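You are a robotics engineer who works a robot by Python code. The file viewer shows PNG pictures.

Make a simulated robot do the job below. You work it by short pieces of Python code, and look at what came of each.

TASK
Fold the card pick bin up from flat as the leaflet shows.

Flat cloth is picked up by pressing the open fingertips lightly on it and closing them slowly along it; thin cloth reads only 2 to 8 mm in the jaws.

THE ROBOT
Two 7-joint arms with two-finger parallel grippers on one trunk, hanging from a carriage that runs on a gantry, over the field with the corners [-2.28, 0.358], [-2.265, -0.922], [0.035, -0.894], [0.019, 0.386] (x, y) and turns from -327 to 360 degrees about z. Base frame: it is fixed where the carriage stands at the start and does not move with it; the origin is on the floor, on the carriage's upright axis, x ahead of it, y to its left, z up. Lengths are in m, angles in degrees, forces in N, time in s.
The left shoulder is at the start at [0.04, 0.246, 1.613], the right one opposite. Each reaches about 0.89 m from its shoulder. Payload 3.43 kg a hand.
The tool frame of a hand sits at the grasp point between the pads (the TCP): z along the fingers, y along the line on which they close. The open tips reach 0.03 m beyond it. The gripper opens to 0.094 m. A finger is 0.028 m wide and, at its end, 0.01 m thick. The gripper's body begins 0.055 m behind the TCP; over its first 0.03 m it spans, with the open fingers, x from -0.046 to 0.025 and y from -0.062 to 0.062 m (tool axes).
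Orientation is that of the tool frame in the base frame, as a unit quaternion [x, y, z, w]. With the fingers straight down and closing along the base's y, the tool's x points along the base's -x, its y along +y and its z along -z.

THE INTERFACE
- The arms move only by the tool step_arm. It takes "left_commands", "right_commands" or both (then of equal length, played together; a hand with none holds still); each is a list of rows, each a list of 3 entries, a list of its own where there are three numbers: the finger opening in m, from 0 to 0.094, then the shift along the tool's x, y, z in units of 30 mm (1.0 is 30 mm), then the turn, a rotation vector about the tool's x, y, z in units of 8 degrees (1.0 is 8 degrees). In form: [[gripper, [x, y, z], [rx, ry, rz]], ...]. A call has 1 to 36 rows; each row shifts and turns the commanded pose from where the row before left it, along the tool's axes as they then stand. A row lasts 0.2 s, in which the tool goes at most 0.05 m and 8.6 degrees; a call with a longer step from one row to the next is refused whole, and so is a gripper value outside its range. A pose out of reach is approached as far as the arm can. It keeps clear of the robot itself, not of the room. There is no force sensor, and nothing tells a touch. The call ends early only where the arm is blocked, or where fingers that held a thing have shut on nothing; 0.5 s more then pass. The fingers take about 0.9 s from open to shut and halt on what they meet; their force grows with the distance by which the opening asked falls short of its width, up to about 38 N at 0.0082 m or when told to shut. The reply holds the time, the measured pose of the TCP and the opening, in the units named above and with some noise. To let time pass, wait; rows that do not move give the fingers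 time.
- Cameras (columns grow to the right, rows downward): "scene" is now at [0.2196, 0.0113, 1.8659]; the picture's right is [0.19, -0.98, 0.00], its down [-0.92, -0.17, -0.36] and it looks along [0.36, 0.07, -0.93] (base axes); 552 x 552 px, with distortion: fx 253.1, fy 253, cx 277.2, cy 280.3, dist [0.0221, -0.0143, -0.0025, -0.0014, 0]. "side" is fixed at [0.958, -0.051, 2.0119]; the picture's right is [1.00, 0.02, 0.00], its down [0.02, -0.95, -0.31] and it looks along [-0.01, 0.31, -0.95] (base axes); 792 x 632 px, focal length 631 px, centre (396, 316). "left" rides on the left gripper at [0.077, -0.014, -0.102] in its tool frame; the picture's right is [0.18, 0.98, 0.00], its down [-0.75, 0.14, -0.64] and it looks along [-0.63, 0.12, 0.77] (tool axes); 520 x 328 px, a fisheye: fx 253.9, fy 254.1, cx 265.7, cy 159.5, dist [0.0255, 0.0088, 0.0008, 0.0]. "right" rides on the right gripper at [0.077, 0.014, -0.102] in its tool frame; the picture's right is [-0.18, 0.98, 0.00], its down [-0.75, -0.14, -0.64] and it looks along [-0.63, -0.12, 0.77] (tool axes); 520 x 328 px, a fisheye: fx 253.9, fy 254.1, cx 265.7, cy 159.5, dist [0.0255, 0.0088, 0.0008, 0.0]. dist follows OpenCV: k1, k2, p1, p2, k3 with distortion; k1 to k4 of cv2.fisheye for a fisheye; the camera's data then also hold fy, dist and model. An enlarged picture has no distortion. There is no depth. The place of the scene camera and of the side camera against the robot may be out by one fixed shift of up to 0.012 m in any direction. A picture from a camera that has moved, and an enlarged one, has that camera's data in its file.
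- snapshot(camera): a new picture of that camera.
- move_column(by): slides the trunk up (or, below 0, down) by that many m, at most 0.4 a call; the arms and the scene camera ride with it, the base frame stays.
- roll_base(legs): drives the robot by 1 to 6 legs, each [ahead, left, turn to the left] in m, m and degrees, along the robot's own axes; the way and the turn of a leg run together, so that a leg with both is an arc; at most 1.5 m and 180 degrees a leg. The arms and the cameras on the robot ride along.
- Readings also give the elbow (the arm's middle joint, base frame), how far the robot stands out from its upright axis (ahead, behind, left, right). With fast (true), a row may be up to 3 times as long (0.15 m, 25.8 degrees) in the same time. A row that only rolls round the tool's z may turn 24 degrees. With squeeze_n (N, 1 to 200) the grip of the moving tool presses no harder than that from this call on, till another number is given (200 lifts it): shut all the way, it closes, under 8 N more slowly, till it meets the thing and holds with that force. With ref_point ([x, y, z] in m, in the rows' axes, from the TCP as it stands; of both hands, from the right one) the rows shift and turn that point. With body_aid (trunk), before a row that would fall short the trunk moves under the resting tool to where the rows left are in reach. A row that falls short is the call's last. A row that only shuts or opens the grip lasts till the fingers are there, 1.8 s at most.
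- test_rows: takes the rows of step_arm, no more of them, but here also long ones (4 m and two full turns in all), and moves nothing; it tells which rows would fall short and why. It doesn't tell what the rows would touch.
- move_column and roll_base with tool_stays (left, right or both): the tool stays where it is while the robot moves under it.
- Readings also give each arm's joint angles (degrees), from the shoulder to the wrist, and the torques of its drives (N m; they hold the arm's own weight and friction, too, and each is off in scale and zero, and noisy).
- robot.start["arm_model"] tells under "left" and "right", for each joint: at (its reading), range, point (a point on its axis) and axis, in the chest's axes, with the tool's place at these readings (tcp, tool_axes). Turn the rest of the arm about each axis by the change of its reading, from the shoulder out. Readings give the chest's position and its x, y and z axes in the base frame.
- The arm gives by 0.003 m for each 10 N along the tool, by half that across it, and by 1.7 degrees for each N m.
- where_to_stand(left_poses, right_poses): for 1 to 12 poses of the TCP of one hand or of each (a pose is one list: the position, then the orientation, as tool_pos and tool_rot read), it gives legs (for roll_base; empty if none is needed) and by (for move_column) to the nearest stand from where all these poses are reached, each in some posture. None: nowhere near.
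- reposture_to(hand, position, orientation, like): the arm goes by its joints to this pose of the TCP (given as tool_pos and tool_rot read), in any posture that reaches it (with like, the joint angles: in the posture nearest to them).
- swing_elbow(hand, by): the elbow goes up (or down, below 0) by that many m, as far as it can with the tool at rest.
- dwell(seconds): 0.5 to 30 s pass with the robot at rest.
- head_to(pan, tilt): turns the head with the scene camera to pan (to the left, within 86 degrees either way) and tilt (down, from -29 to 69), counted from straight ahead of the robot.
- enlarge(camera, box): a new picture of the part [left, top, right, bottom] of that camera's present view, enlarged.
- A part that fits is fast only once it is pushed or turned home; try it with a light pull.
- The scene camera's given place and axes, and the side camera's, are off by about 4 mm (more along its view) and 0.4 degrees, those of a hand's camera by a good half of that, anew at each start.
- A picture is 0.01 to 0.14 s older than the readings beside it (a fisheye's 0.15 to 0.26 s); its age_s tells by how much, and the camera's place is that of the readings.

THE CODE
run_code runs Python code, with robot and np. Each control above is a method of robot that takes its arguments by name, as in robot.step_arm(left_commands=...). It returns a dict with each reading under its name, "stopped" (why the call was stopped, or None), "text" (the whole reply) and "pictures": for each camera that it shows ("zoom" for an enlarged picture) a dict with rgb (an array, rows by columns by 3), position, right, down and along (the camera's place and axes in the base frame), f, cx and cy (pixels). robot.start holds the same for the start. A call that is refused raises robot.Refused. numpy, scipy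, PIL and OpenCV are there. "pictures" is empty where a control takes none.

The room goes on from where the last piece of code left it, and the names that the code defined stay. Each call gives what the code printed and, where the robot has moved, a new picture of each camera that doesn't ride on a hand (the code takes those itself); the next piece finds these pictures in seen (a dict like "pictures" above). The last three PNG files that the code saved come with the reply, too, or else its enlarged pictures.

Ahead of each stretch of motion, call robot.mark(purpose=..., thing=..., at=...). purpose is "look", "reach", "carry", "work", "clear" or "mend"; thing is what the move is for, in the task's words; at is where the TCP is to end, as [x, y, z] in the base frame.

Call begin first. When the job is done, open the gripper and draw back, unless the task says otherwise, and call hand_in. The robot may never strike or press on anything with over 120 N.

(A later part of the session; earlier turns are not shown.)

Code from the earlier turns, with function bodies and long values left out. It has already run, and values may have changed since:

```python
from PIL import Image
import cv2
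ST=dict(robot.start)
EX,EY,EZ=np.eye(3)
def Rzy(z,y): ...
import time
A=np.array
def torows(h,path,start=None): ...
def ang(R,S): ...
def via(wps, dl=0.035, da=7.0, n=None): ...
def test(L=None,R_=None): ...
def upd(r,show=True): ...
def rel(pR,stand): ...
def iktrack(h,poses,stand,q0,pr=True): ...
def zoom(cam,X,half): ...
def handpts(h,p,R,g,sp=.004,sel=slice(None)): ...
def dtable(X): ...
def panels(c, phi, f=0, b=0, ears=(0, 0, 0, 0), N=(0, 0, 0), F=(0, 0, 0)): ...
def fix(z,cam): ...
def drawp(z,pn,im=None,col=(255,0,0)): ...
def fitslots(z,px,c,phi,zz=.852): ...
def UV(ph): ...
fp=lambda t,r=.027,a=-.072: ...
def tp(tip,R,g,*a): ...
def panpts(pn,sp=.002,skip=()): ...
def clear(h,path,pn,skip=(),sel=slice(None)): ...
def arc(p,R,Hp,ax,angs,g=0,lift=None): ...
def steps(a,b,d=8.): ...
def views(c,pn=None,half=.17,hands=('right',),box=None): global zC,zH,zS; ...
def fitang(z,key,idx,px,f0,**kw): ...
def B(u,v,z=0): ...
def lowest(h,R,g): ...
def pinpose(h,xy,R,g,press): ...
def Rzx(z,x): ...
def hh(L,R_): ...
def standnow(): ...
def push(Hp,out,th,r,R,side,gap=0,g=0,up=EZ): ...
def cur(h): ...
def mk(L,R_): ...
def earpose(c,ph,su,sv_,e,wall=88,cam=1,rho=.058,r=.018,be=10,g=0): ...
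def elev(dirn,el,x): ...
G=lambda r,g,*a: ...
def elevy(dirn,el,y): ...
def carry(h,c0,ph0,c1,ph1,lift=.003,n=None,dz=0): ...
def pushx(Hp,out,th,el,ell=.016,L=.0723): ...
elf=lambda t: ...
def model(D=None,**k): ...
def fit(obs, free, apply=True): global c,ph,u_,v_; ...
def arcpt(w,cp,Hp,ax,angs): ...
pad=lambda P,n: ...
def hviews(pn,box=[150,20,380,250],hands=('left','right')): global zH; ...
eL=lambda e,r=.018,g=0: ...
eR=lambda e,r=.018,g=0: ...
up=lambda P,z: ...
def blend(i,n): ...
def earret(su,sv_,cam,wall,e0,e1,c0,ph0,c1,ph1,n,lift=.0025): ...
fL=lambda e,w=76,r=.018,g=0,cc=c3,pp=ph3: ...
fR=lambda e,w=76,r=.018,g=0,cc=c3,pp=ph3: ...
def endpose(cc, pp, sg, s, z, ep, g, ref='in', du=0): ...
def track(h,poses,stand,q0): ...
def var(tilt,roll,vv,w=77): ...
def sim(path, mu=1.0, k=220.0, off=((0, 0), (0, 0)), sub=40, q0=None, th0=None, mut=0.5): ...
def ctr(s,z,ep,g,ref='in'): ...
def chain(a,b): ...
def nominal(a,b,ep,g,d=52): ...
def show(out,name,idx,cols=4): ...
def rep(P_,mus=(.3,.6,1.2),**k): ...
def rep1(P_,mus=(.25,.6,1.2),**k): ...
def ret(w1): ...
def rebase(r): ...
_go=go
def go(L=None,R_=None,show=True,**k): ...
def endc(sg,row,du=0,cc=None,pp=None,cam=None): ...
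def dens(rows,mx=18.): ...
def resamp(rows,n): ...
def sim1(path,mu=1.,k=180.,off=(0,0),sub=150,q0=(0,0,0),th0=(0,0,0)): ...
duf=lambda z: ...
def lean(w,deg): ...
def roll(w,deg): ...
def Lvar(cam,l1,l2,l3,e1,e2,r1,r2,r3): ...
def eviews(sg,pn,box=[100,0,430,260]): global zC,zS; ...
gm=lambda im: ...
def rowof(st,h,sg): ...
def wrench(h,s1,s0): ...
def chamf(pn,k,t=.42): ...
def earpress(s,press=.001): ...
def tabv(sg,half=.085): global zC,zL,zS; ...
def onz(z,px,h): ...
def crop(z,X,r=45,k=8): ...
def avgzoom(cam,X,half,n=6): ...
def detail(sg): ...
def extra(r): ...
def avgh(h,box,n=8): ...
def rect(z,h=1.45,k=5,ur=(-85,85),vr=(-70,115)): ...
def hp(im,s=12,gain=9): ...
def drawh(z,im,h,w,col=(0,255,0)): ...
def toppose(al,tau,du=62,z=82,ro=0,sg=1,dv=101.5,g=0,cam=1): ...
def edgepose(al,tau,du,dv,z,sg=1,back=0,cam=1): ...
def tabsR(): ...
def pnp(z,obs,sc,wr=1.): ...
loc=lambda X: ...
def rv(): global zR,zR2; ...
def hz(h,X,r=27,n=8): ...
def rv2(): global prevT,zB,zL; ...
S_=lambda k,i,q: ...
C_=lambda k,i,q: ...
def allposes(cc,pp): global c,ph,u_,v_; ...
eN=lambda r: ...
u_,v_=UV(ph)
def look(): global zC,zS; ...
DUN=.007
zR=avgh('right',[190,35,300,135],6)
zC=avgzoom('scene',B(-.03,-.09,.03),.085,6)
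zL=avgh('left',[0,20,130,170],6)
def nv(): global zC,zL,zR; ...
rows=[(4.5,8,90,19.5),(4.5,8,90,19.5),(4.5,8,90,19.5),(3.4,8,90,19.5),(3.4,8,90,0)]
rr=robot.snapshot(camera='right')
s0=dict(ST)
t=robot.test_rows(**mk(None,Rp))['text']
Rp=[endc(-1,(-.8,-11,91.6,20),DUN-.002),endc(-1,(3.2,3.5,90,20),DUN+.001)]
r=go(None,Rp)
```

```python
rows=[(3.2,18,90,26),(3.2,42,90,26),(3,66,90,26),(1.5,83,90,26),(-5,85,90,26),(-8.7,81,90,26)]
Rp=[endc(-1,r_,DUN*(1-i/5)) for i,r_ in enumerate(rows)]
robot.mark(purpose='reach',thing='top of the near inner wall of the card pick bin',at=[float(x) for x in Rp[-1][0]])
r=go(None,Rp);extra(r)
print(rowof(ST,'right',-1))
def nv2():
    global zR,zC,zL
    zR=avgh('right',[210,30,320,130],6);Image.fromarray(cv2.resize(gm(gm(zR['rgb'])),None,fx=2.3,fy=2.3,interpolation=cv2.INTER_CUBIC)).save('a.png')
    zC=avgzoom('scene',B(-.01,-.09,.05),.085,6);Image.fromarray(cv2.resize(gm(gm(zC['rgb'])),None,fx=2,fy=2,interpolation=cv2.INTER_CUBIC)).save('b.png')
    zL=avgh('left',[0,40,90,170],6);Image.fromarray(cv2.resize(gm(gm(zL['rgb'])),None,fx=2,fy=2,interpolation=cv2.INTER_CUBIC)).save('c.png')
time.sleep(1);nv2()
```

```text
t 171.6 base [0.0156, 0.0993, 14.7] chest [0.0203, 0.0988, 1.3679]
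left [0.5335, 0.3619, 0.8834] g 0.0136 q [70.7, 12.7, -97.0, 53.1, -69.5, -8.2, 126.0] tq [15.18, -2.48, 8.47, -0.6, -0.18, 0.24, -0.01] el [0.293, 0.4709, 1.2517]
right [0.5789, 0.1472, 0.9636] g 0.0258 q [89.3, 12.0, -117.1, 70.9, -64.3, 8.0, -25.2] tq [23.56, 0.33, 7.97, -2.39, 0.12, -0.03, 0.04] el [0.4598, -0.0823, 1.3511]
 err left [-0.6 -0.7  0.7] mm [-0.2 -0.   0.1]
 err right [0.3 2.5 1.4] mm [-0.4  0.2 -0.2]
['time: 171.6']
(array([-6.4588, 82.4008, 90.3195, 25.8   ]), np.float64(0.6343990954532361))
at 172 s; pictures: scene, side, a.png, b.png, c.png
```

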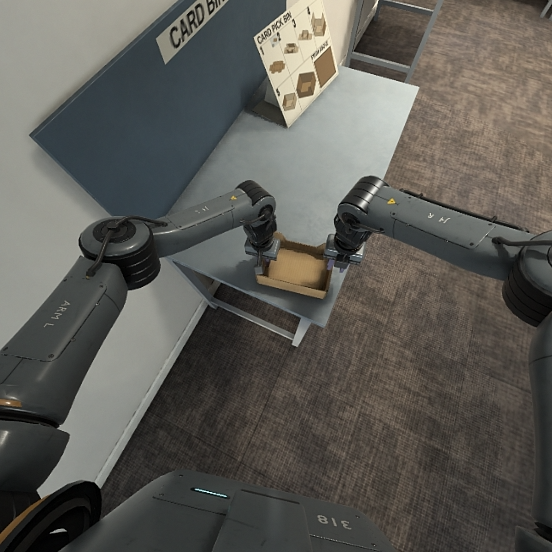

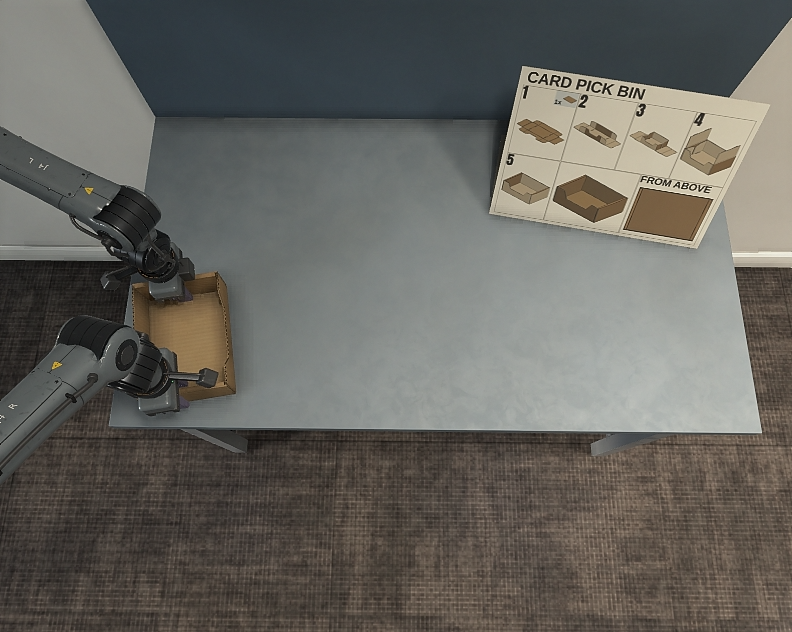

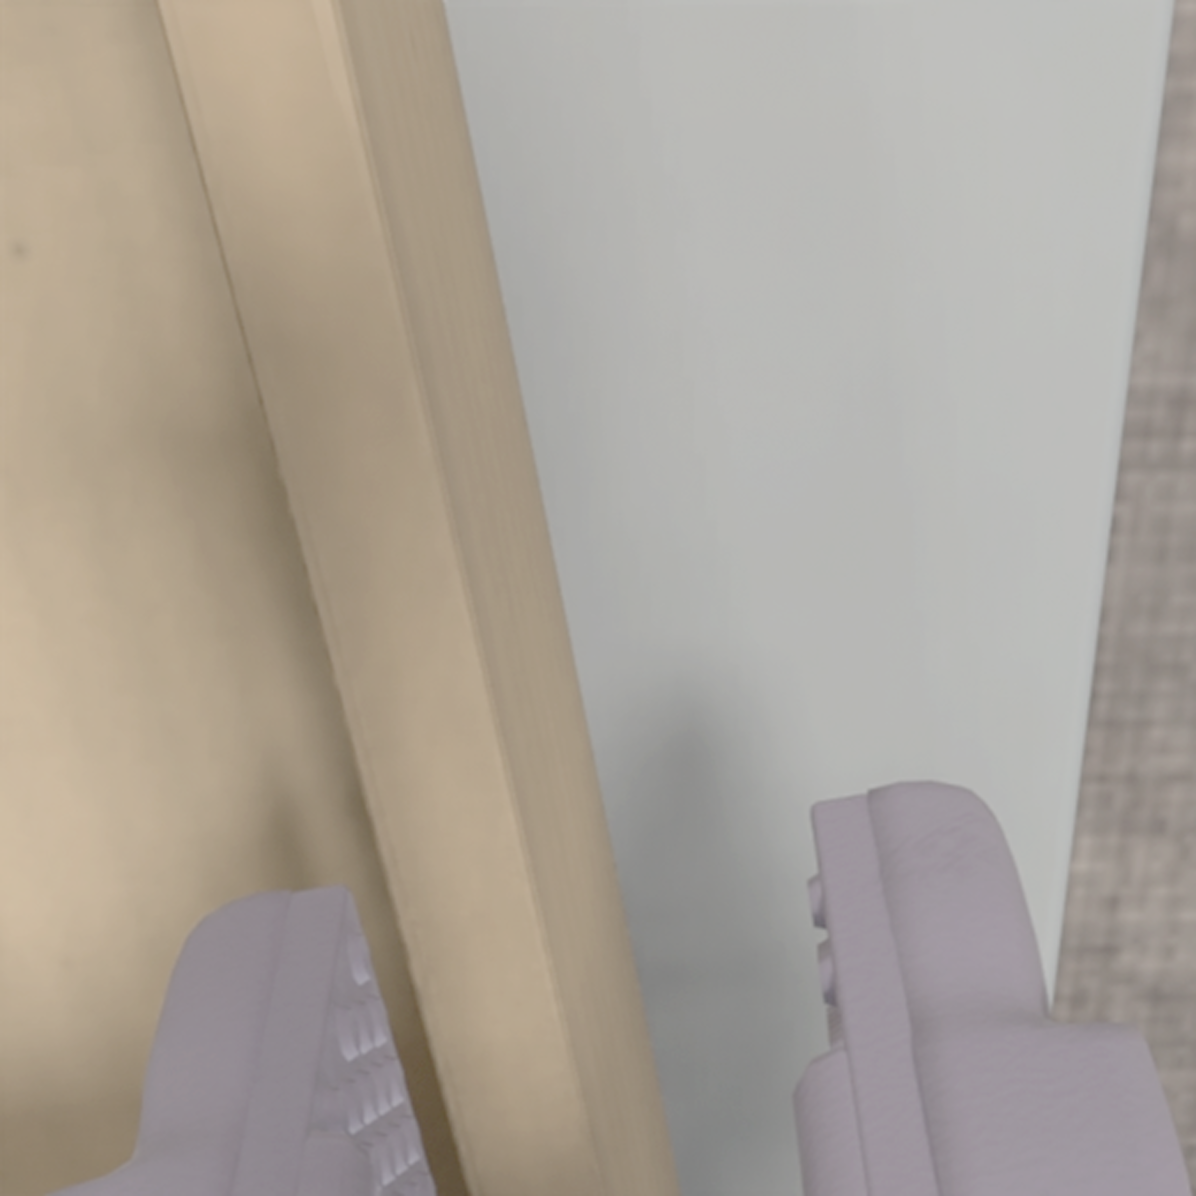

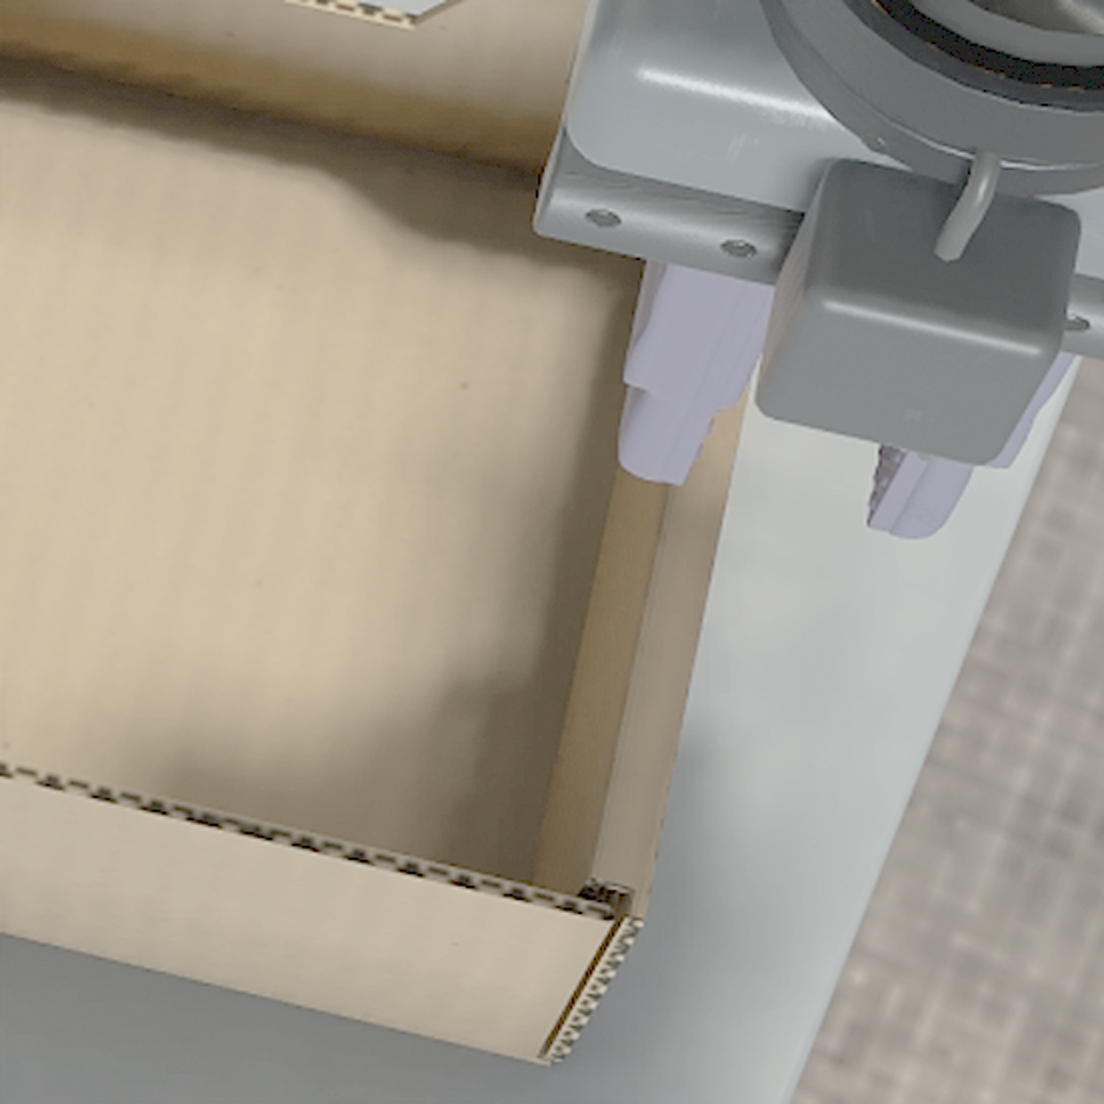

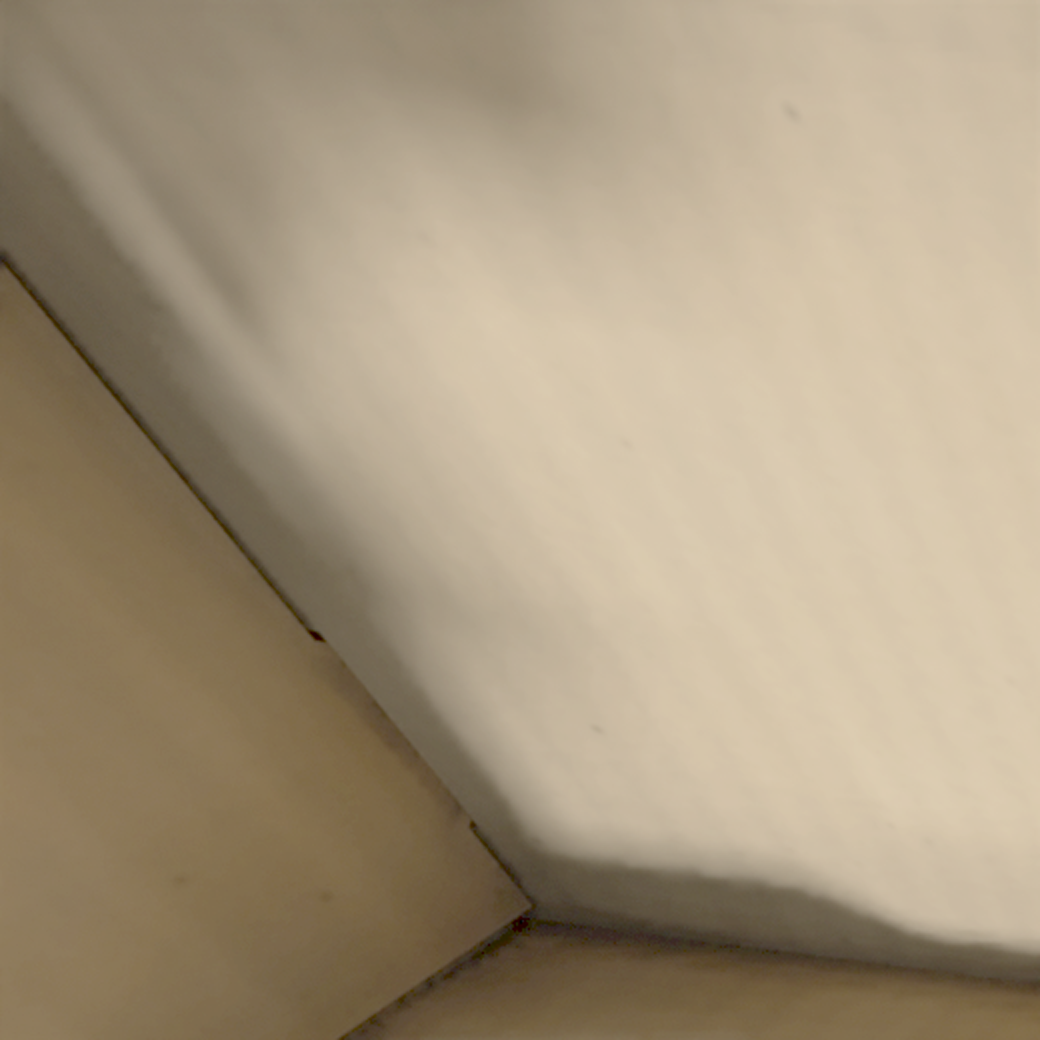

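```python
for nm,z,sc,px,h in[('R pad',zR,2.3,(345,887),82.4),('R pad out',zR,2.3,(812,803),82.4),('R in',zR,2.3,(388,887),75),('R in',zR,2.3,(160,0),75),('R out',zR,2.3,(531,887),75),('R out',zR,2.3,(335,0),75),('R foot',zR,2.3,(620,887),0),('C pad',zC,2,(681,485),82.4),('C pad out',zC,2,(868,526),82.4),('C in',zC,2,(664,510),75),('C out',zC,2,(725,510),75),('C foot',zC,2,(608,510),2)]:
    q=onz(z,A(px)/sc,h);print(nm,'u',q[0],'s',round(q[1]+108,1))
print(loc(zR['position']),loc(zC['position']))
```

```text
R pad u 11.4 s 6.3
R pad out u 11.4 s -21.0
R in u 7.3 s 5.2
R in u 55.8 s 4.5
R out u 5.6 s -3.4
R out u 54.2 s -3.9
R foot u -33.9 s -2.3
C pad u -12.5 s 6.2
C pad out u -12.1 s -21.5
C in u -13.6 s 7.1
C out u -11.3 s -1.7
C foot u 18.5 s 8.1
[  76.  -128.6  214.3] [-340.3  -26.   767.9]
at 172 s; pictures: none, as the robot has not moved
```

```python
rows=[(-11,77,90,26),(-12.5,70,90.5,26),(-14.6,60.5,91.2,26),(-14.6,60.5,91.2,26),(-14.6,60.5,91.2,26)]
Rp=[endc(-1,r_,-.001*min(i,2)) for i,r_ in enumerate(rows)]
s0=dict(ST)
robot.mark(purpose='work',thing='top of the near inner wall: press its tabs home in the slots',at=[float(x) for x in Rp[-1][0]])
t=robot.test_rows(**mk(None,Rp))['text'];assert 'every row' in t,t
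r=_go(None,Rp,squeeze_n=200);extra(r)
print(rowof(ST,'right',-1));wrench('right',ST,s0)
time.sleep(2.5);nv2()
```

```text
t 172.7 base [0.0156, 0.0993, 14.7] chest [0.0208, 0.0991, 1.3683]
left [0.534, 0.3619, 0.8832] g 0.0136 q [70.6, 12.7, -97.1, 53.2, -69.4, -8.3, 126.0] tq [15.56, -1.44, 9.01, -1.19, 0.03, 0.07, 0.05] el [0.293, 0.4709, 1.2517]
right [0.5782, 0.1427, 0.9545] g 0.0258 q [88.4, 12.7, -117.2, 71.1, -63.3, 7.1, -25.6] tq [11.14, 2.66, -0.18, -2.79, 0.12, -1.49, 0.03] el [0.4594, -0.0869, 1.3457]
 err left [-0.1 -0.7  0.5] mm [-0.1 -0.2  0.1]
 err right [ 0.6  3.6 12.8] mm [ 1.3  0.  -0.2]
['time: 172.7']
(array([-10.5269,  73.3003,  89.9085,  25.8   ]), np.float64(-0.6501688138863672))
push u,v,z 5.6 -0.5 -29.5 [0.2491]
push u,v,z 5.1 -4.7 -28.7 [0.5754]
at 173 s; pictures: scene, side, a.png, b.png, c.png
```

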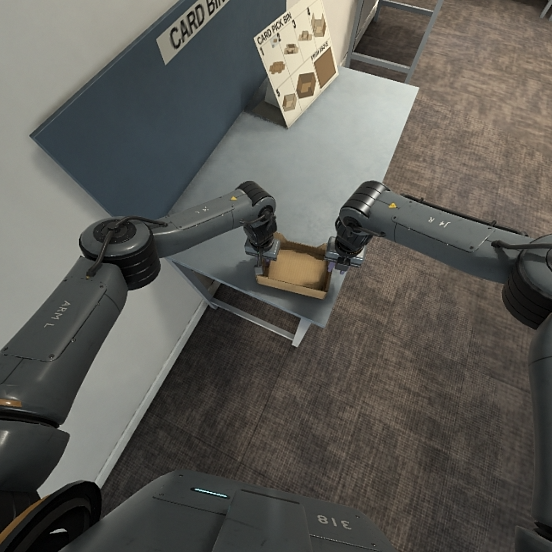

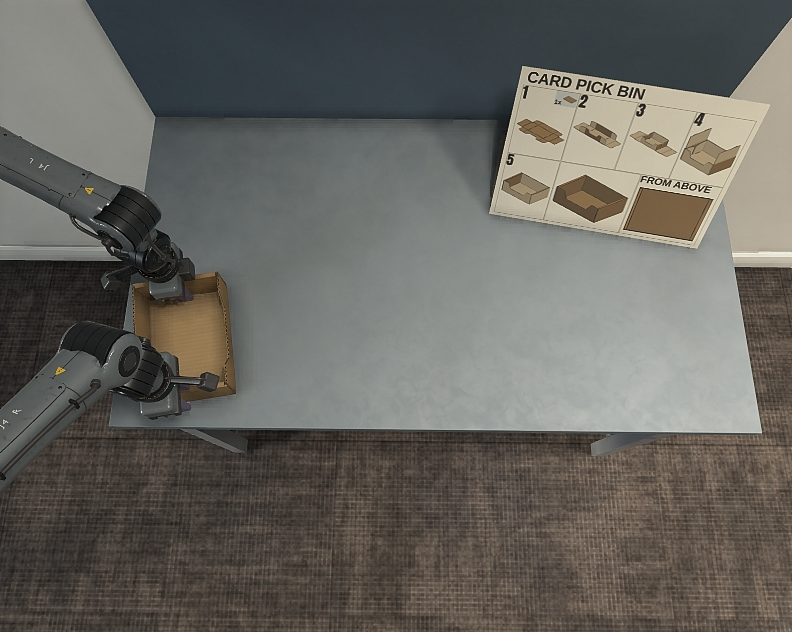

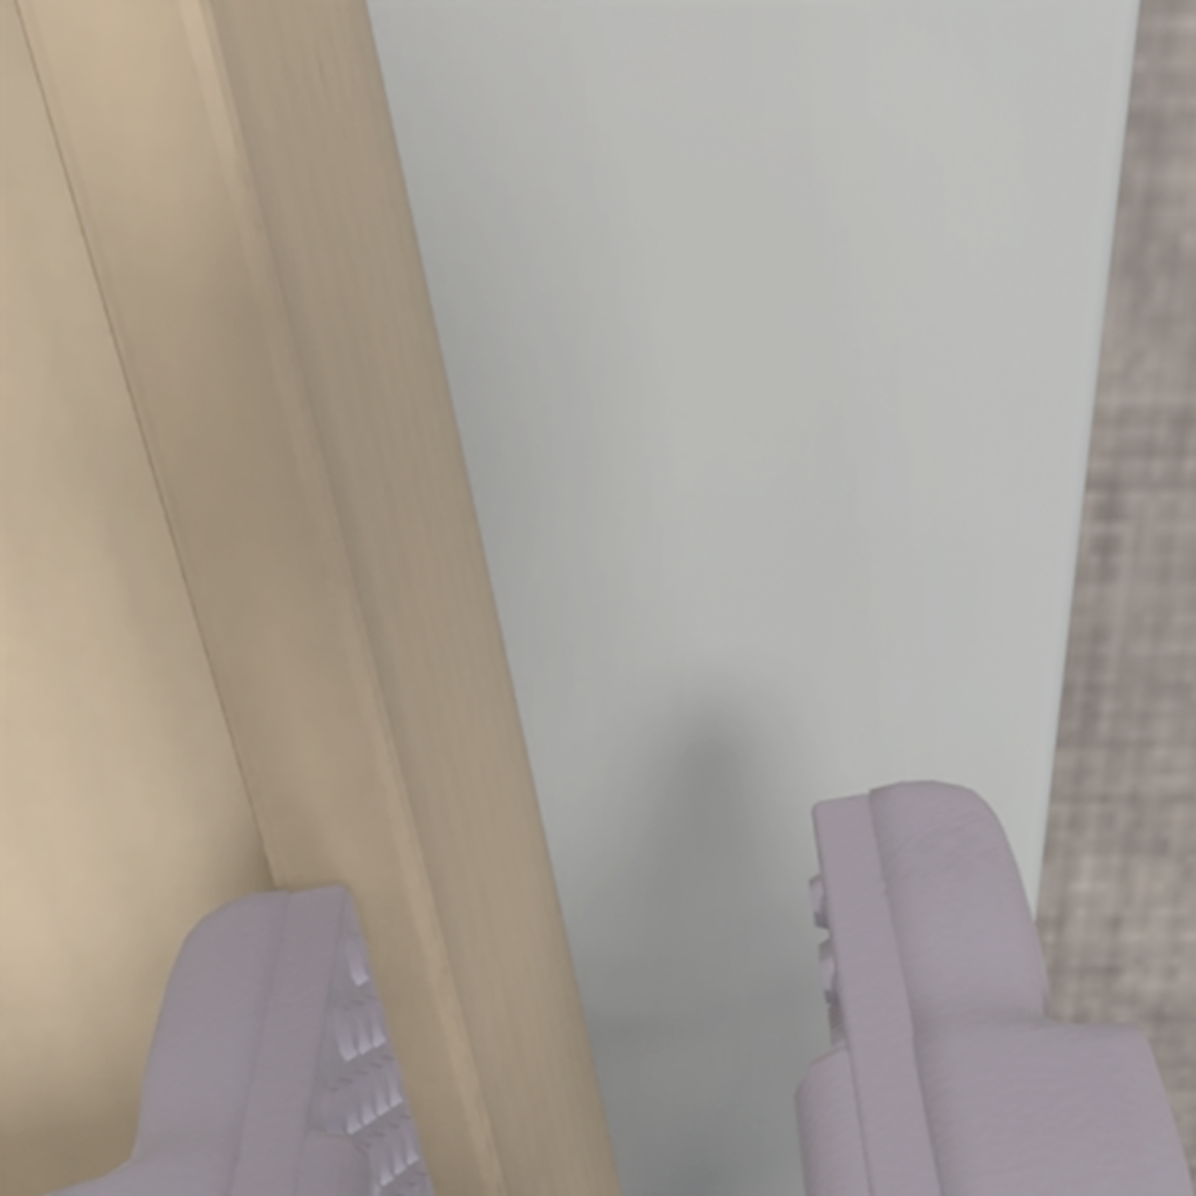

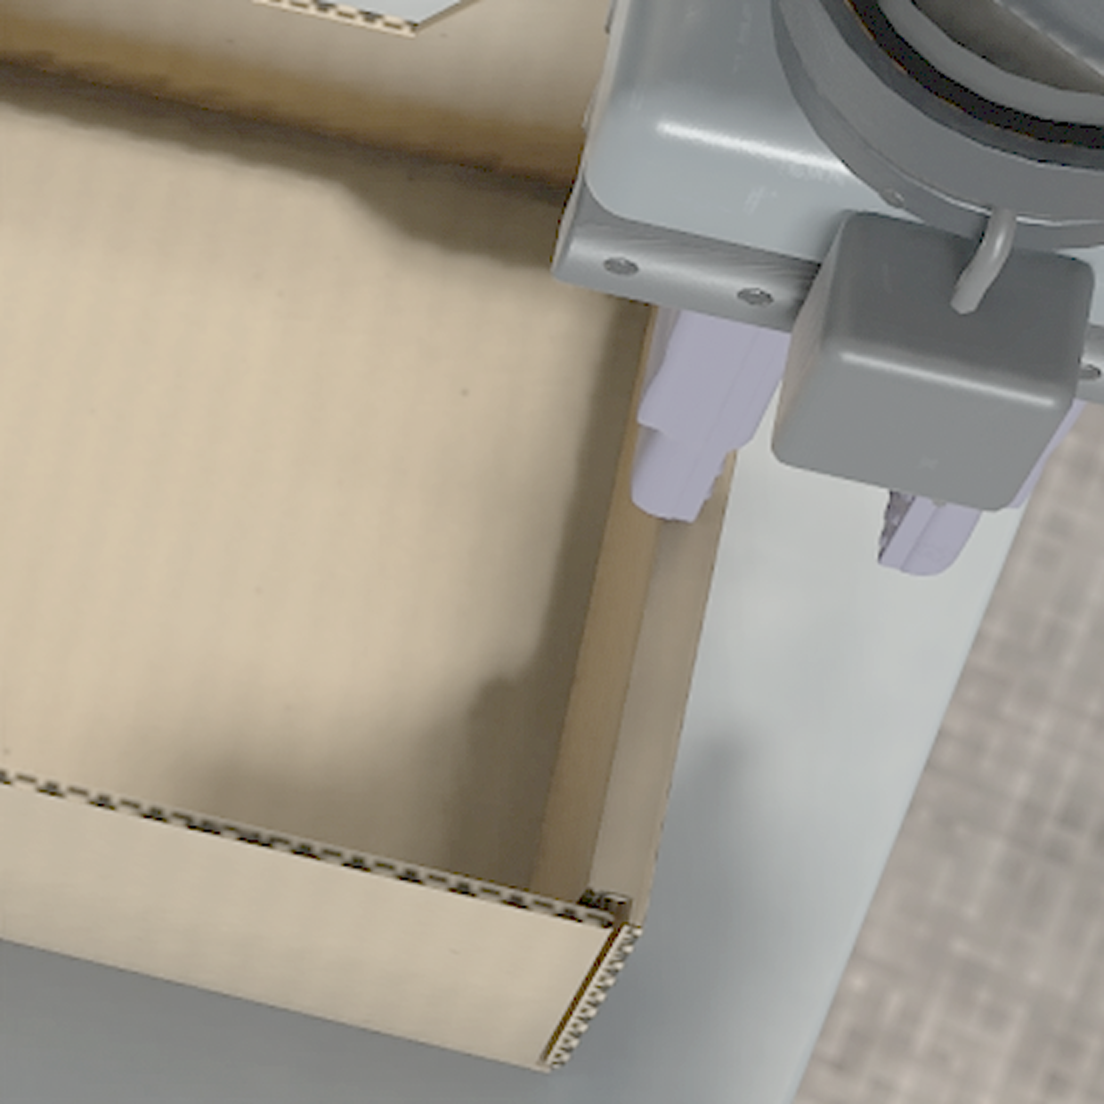

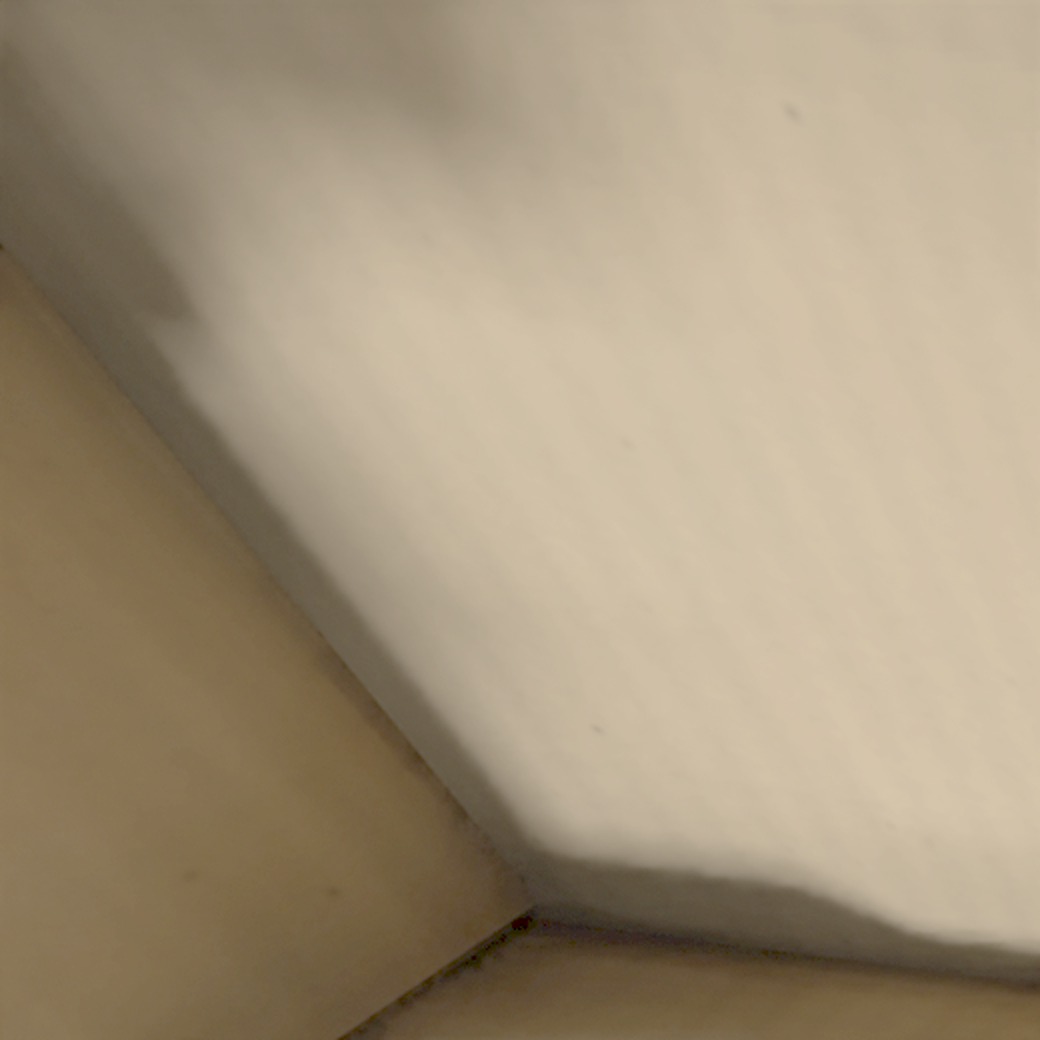

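```python
rows=[(-11,76,90,26),(-12,100,90,40),(-22,132,90,60),(-38,162,90,70),(-52,182,90,70)]
Rp=[endc(-1,r_,0) for r_ in rows]
robot.mark(purpose='clear',thing='card pick bin',at=[float(x) for x in Rp[-1][0]])
r=go(None,Rp);extra(r)
time.sleep(2.5)
zL=avgh('left',[0,40,90,170],6);Image.fromarray(cv2.resize(gm(gm(zL['rgb'])),None,fx=2,fy=2,interpolation=cv2.INTER_CUBIC)).save('c.png')
zC=avgzoom('scene',B(0,-.07,.04),.10,6);Image.fromarray(cv2.resize(gm(zC['rgb']),None,fx=2,fy=2,interpolation=cv2.INTER_CUBIC)).save('b.png')
zS=avgzoom('side',B(0,0,.04),.14,6);Image.fromarray(cv2.resize(gm(zS['rgb']),None,fx=2,fy=2,interpolation=cv2.INTER_CUBIC)).save('a.png')
```

```text
t 174.2 base [0.0156, 0.0993, 14.7] chest [0.0204, 0.0989, 1.368]
left [0.5335, 0.362, 0.8835] g 0.0136 q [70.7, 12.7, -97.0, 53.2, -69.6, -8.2, 126.1] tq [15.11, -0.96, 8.87, 0.19, -0.02, 0.19, 0.02] el [0.293, 0.4709, 1.2517]
right [0.5862, 0.1038, 1.0631] g 0.0696 q [100.1, 22.0, -113.6, 83.4, -71.2, 11.6, -24.6] tq [23.52, 0.19, 8.66, -2.74, -0.03, 0.13, 0.04] el [0.4566, -0.1413, 1.4122]
 err left [-0.6 -0.6  0.8] mm [-0.2 -0.   0.1]
 err right [-0.7  1.6 -0.1] mm [ 0.2  0.  -0.3]
['time: 174.2']
at 174 s; pictures: scene, side, c.png, b.png, a.png
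```

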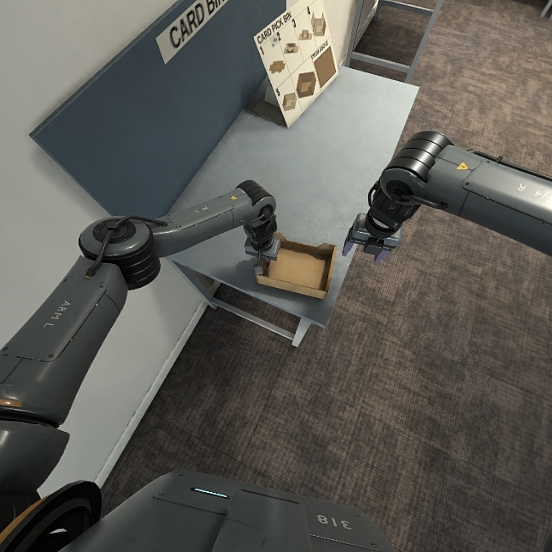

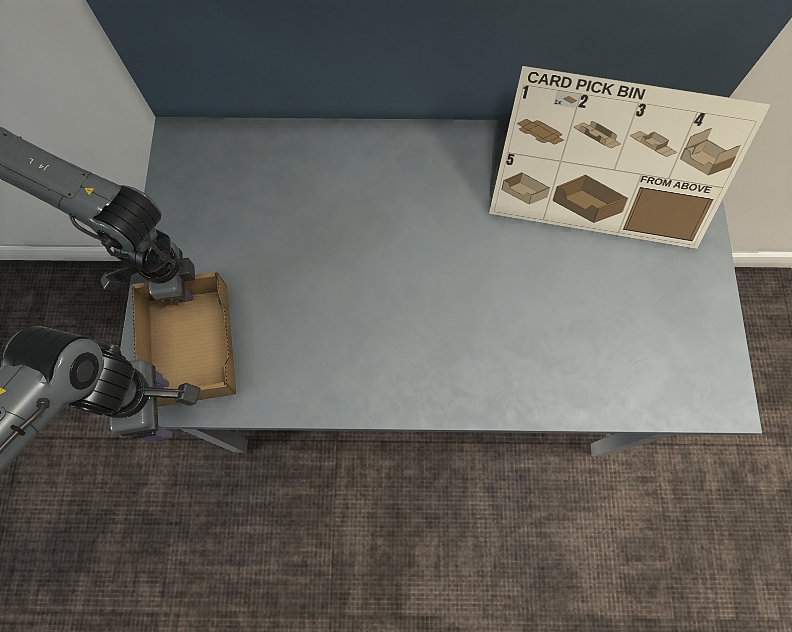

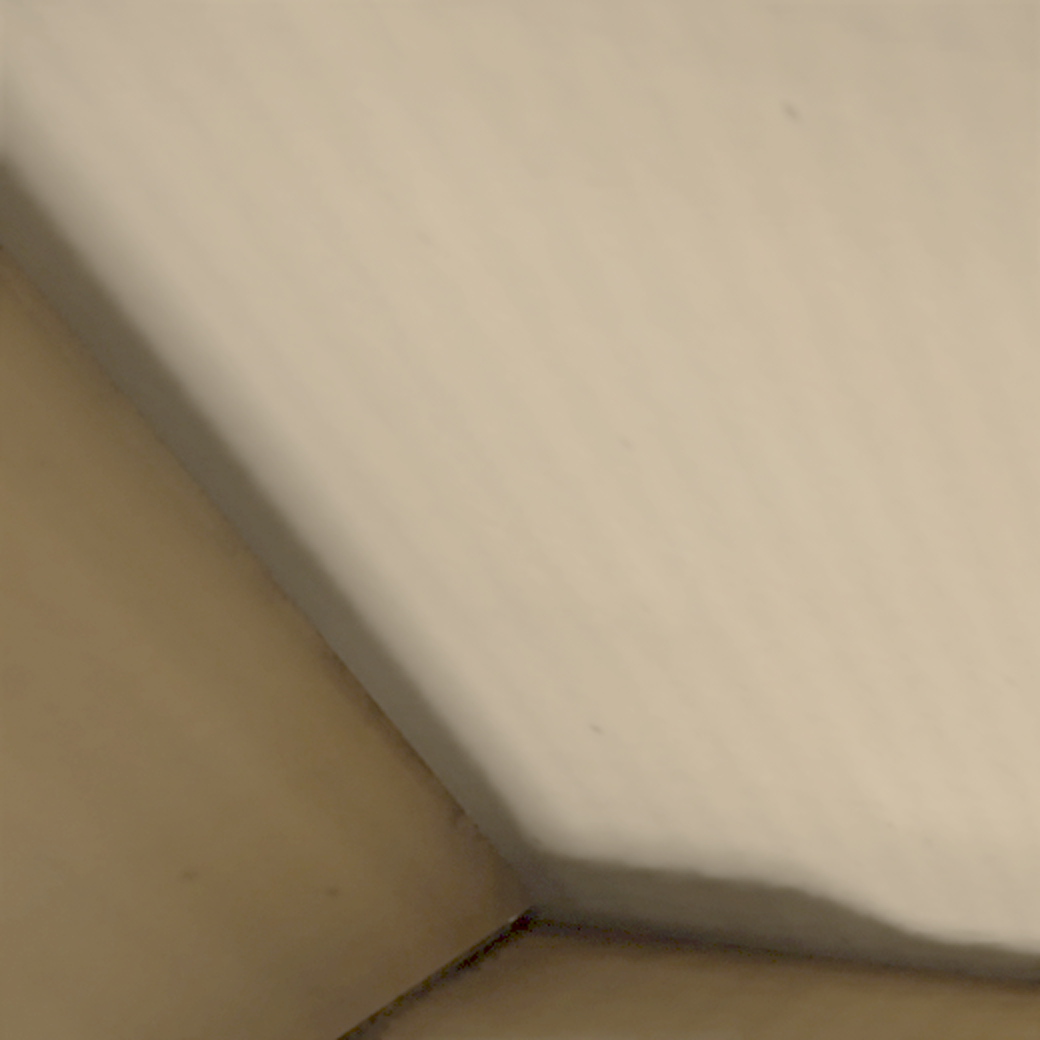

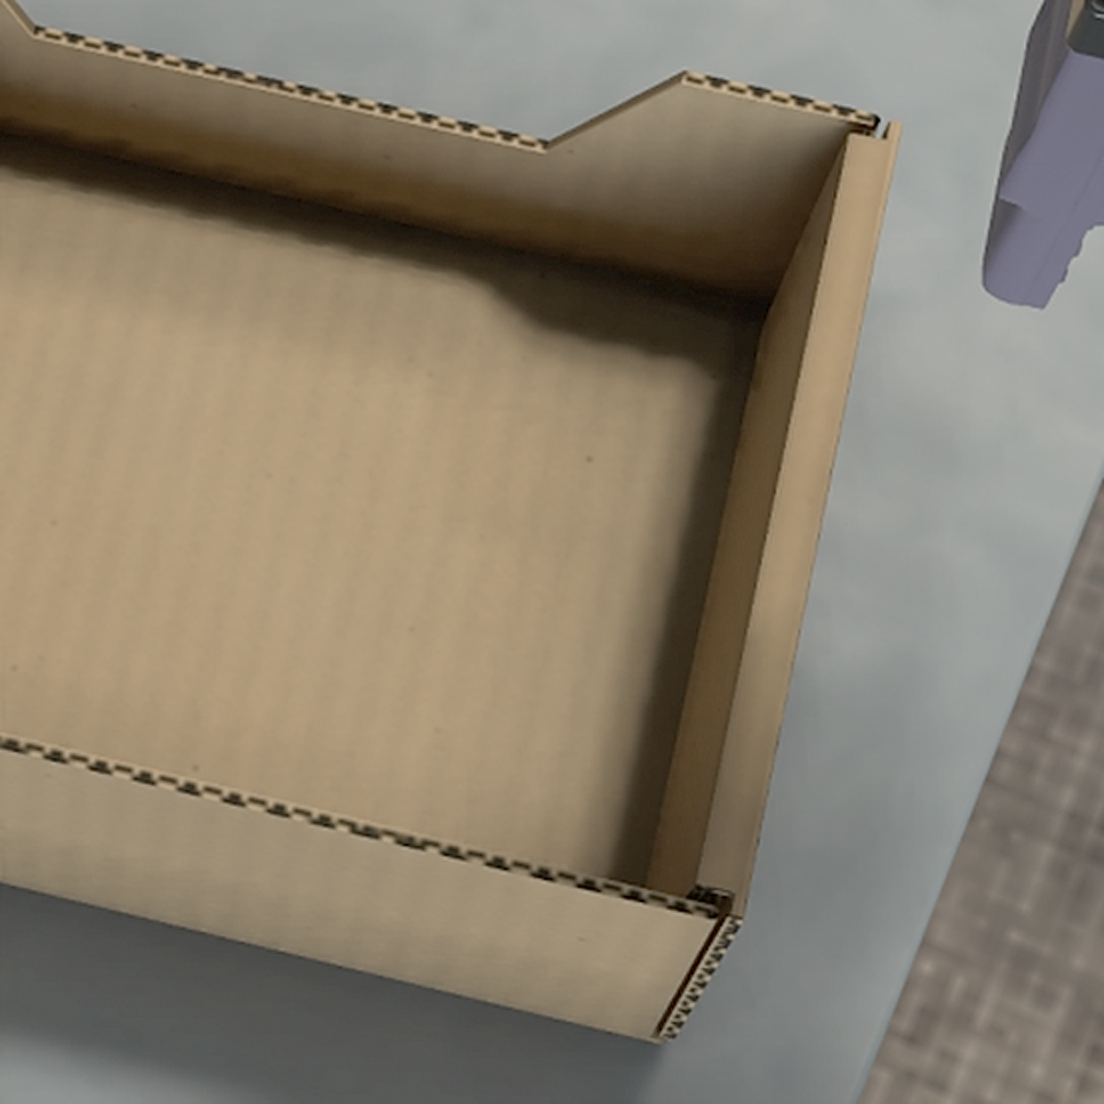

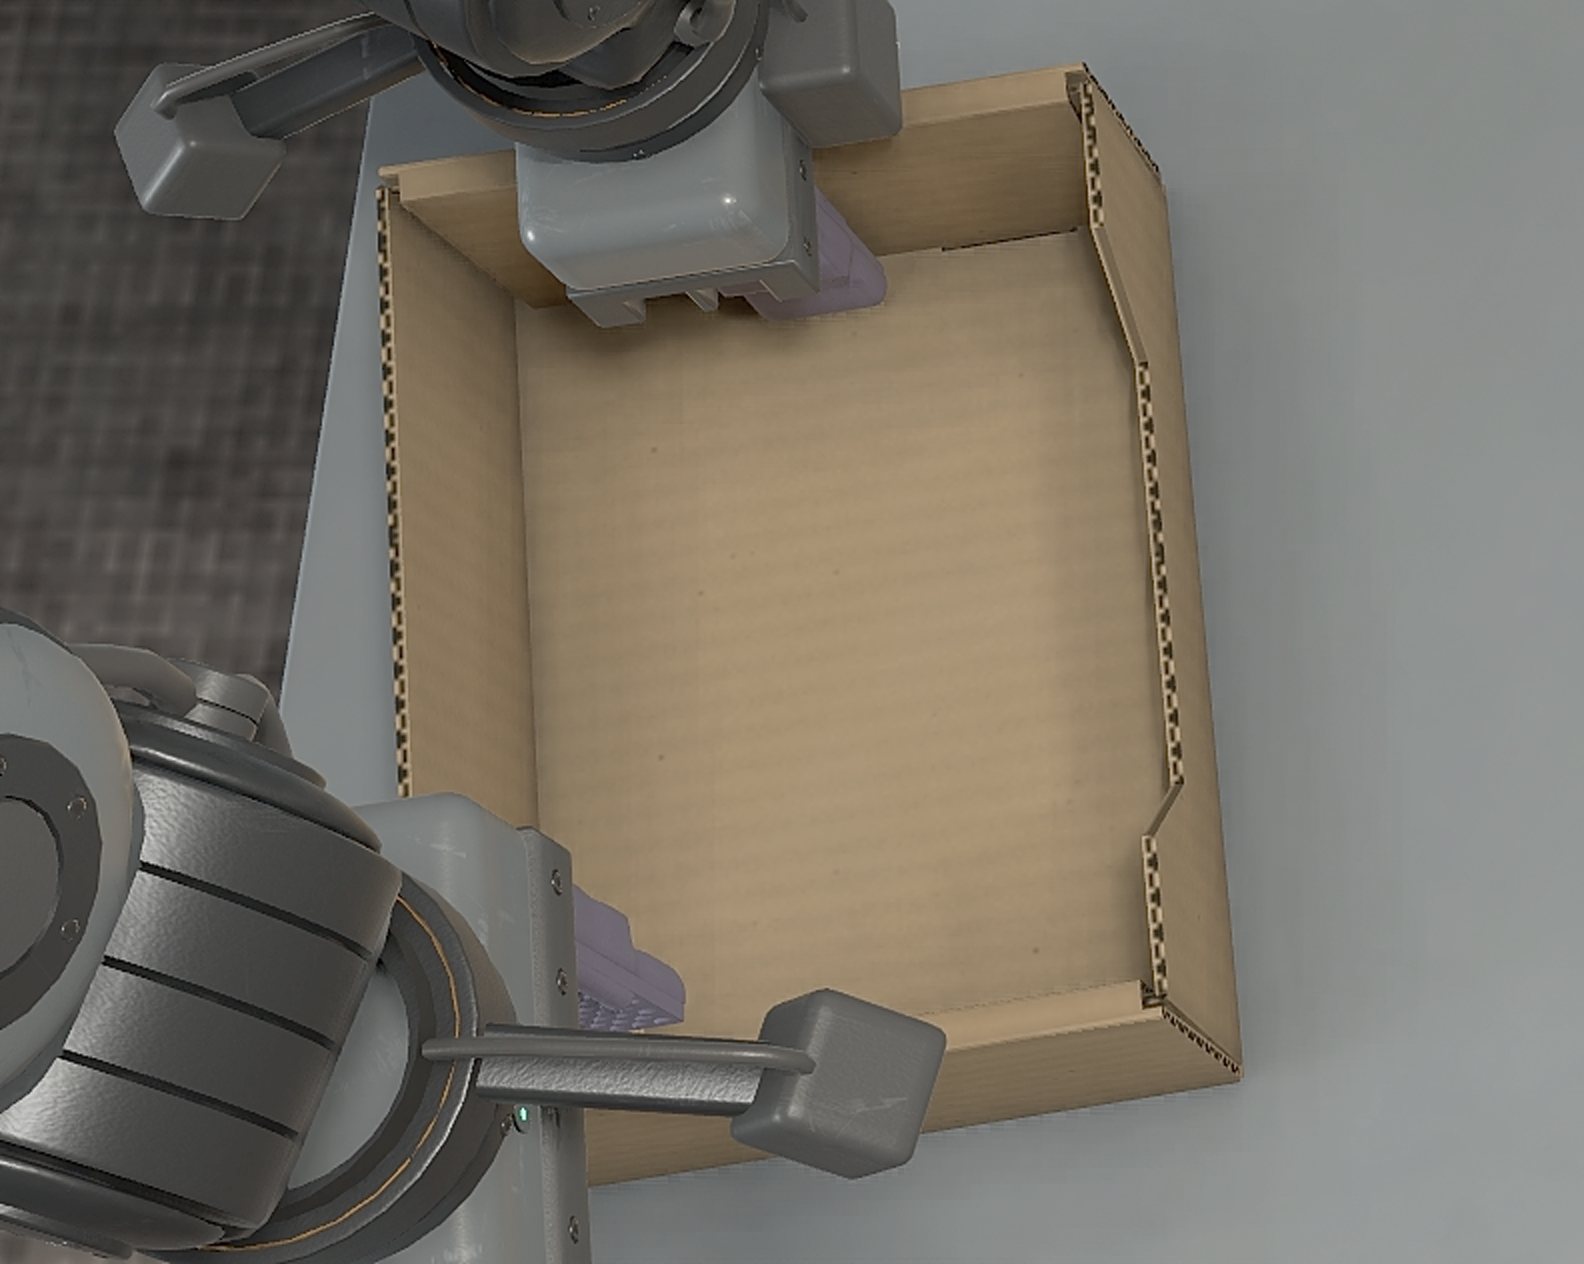

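```python
w=cur('left')
Lp=[(w[0],w[1],.034)]+[(w[0]+EZ*z+v_*d,w[1],g) for z,d,g in((.015,0,.04),(.045,0,.05),(.08,0,.06),(.115,.006,.07),(.148,.018,.07),(.175,.034,.07))]
iktrack('left',[Lp[-1]],standnow(),ST['left_joint angles'])
robot.mark(purpose='clear',thing='card pick bin',at=[float(x) for x in Lp[-1][0]])
r=go(Lp,None,squeeze_n=200);extra(r)
time.sleep(2.7)
zC=avgzoom('scene',B(0,0,.04),.15,6);Image.fromarray(cv2.resize(gm(zC['rgb']),None,fx=2,fy=2,interpolation=cv2.INTER_CUBIC)).save('b.png')
zS=avgzoom('side',B(0,0,.04),.14,6);Image.fromarray(cv2.resize(gm(zS['rgb']),None,fx=2,fy=2,interpolation=cv2.INTER_CUBIC)).save('a.png')
zLf=robot.enlarge(camera='side',box=[485,60,775,255])['pictures']['zoom'];Image.fromarray(cv2.resize(zLf['rgb'],None,fx=1.5,fy=1.5,interpolation=cv2.INTER_CUBIC)).save('c.png')
```

```text
[ 102.   21. -119.   79.  -67.   15.  145.] 0.0 elbow [0.28 0.52 1.42]
t 176.6 base [0.0156, 0.0993, 14.7] chest [0.0191, 0.0994, 1.367]
left [0.5284, 0.3955, 1.0577] g 0.0705 q [97.5, 22.5, -110.8, 78.3, -73.5, 10.3, 141.9] tq [14.18, -1.41, 10.49, -3.62, -0.18, 0.14, -0.02] el [0.2814, 0.5285, 1.3991]
right [0.5867, 0.1038, 1.0632] g 0.0696 q [100.3, 22.0, -113.6, 83.3, -71.3, 11.7, -24.6] tq [22.59, 0.07, 8.65, -2.95, 0.13, 0.01, 0.06] el [0.4606, -0.1454, 1.4121]
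 err left [ 0.8 -0.4  0. ] mm [-0.1 -0.4 -0.1]
 err right [-0.2  1.6  0. ] mm [ 0.1 -0.1 -0.3]
['time: 176.6']
at 177 s; pictures: scene, side, b.png, a.png, c.png
```

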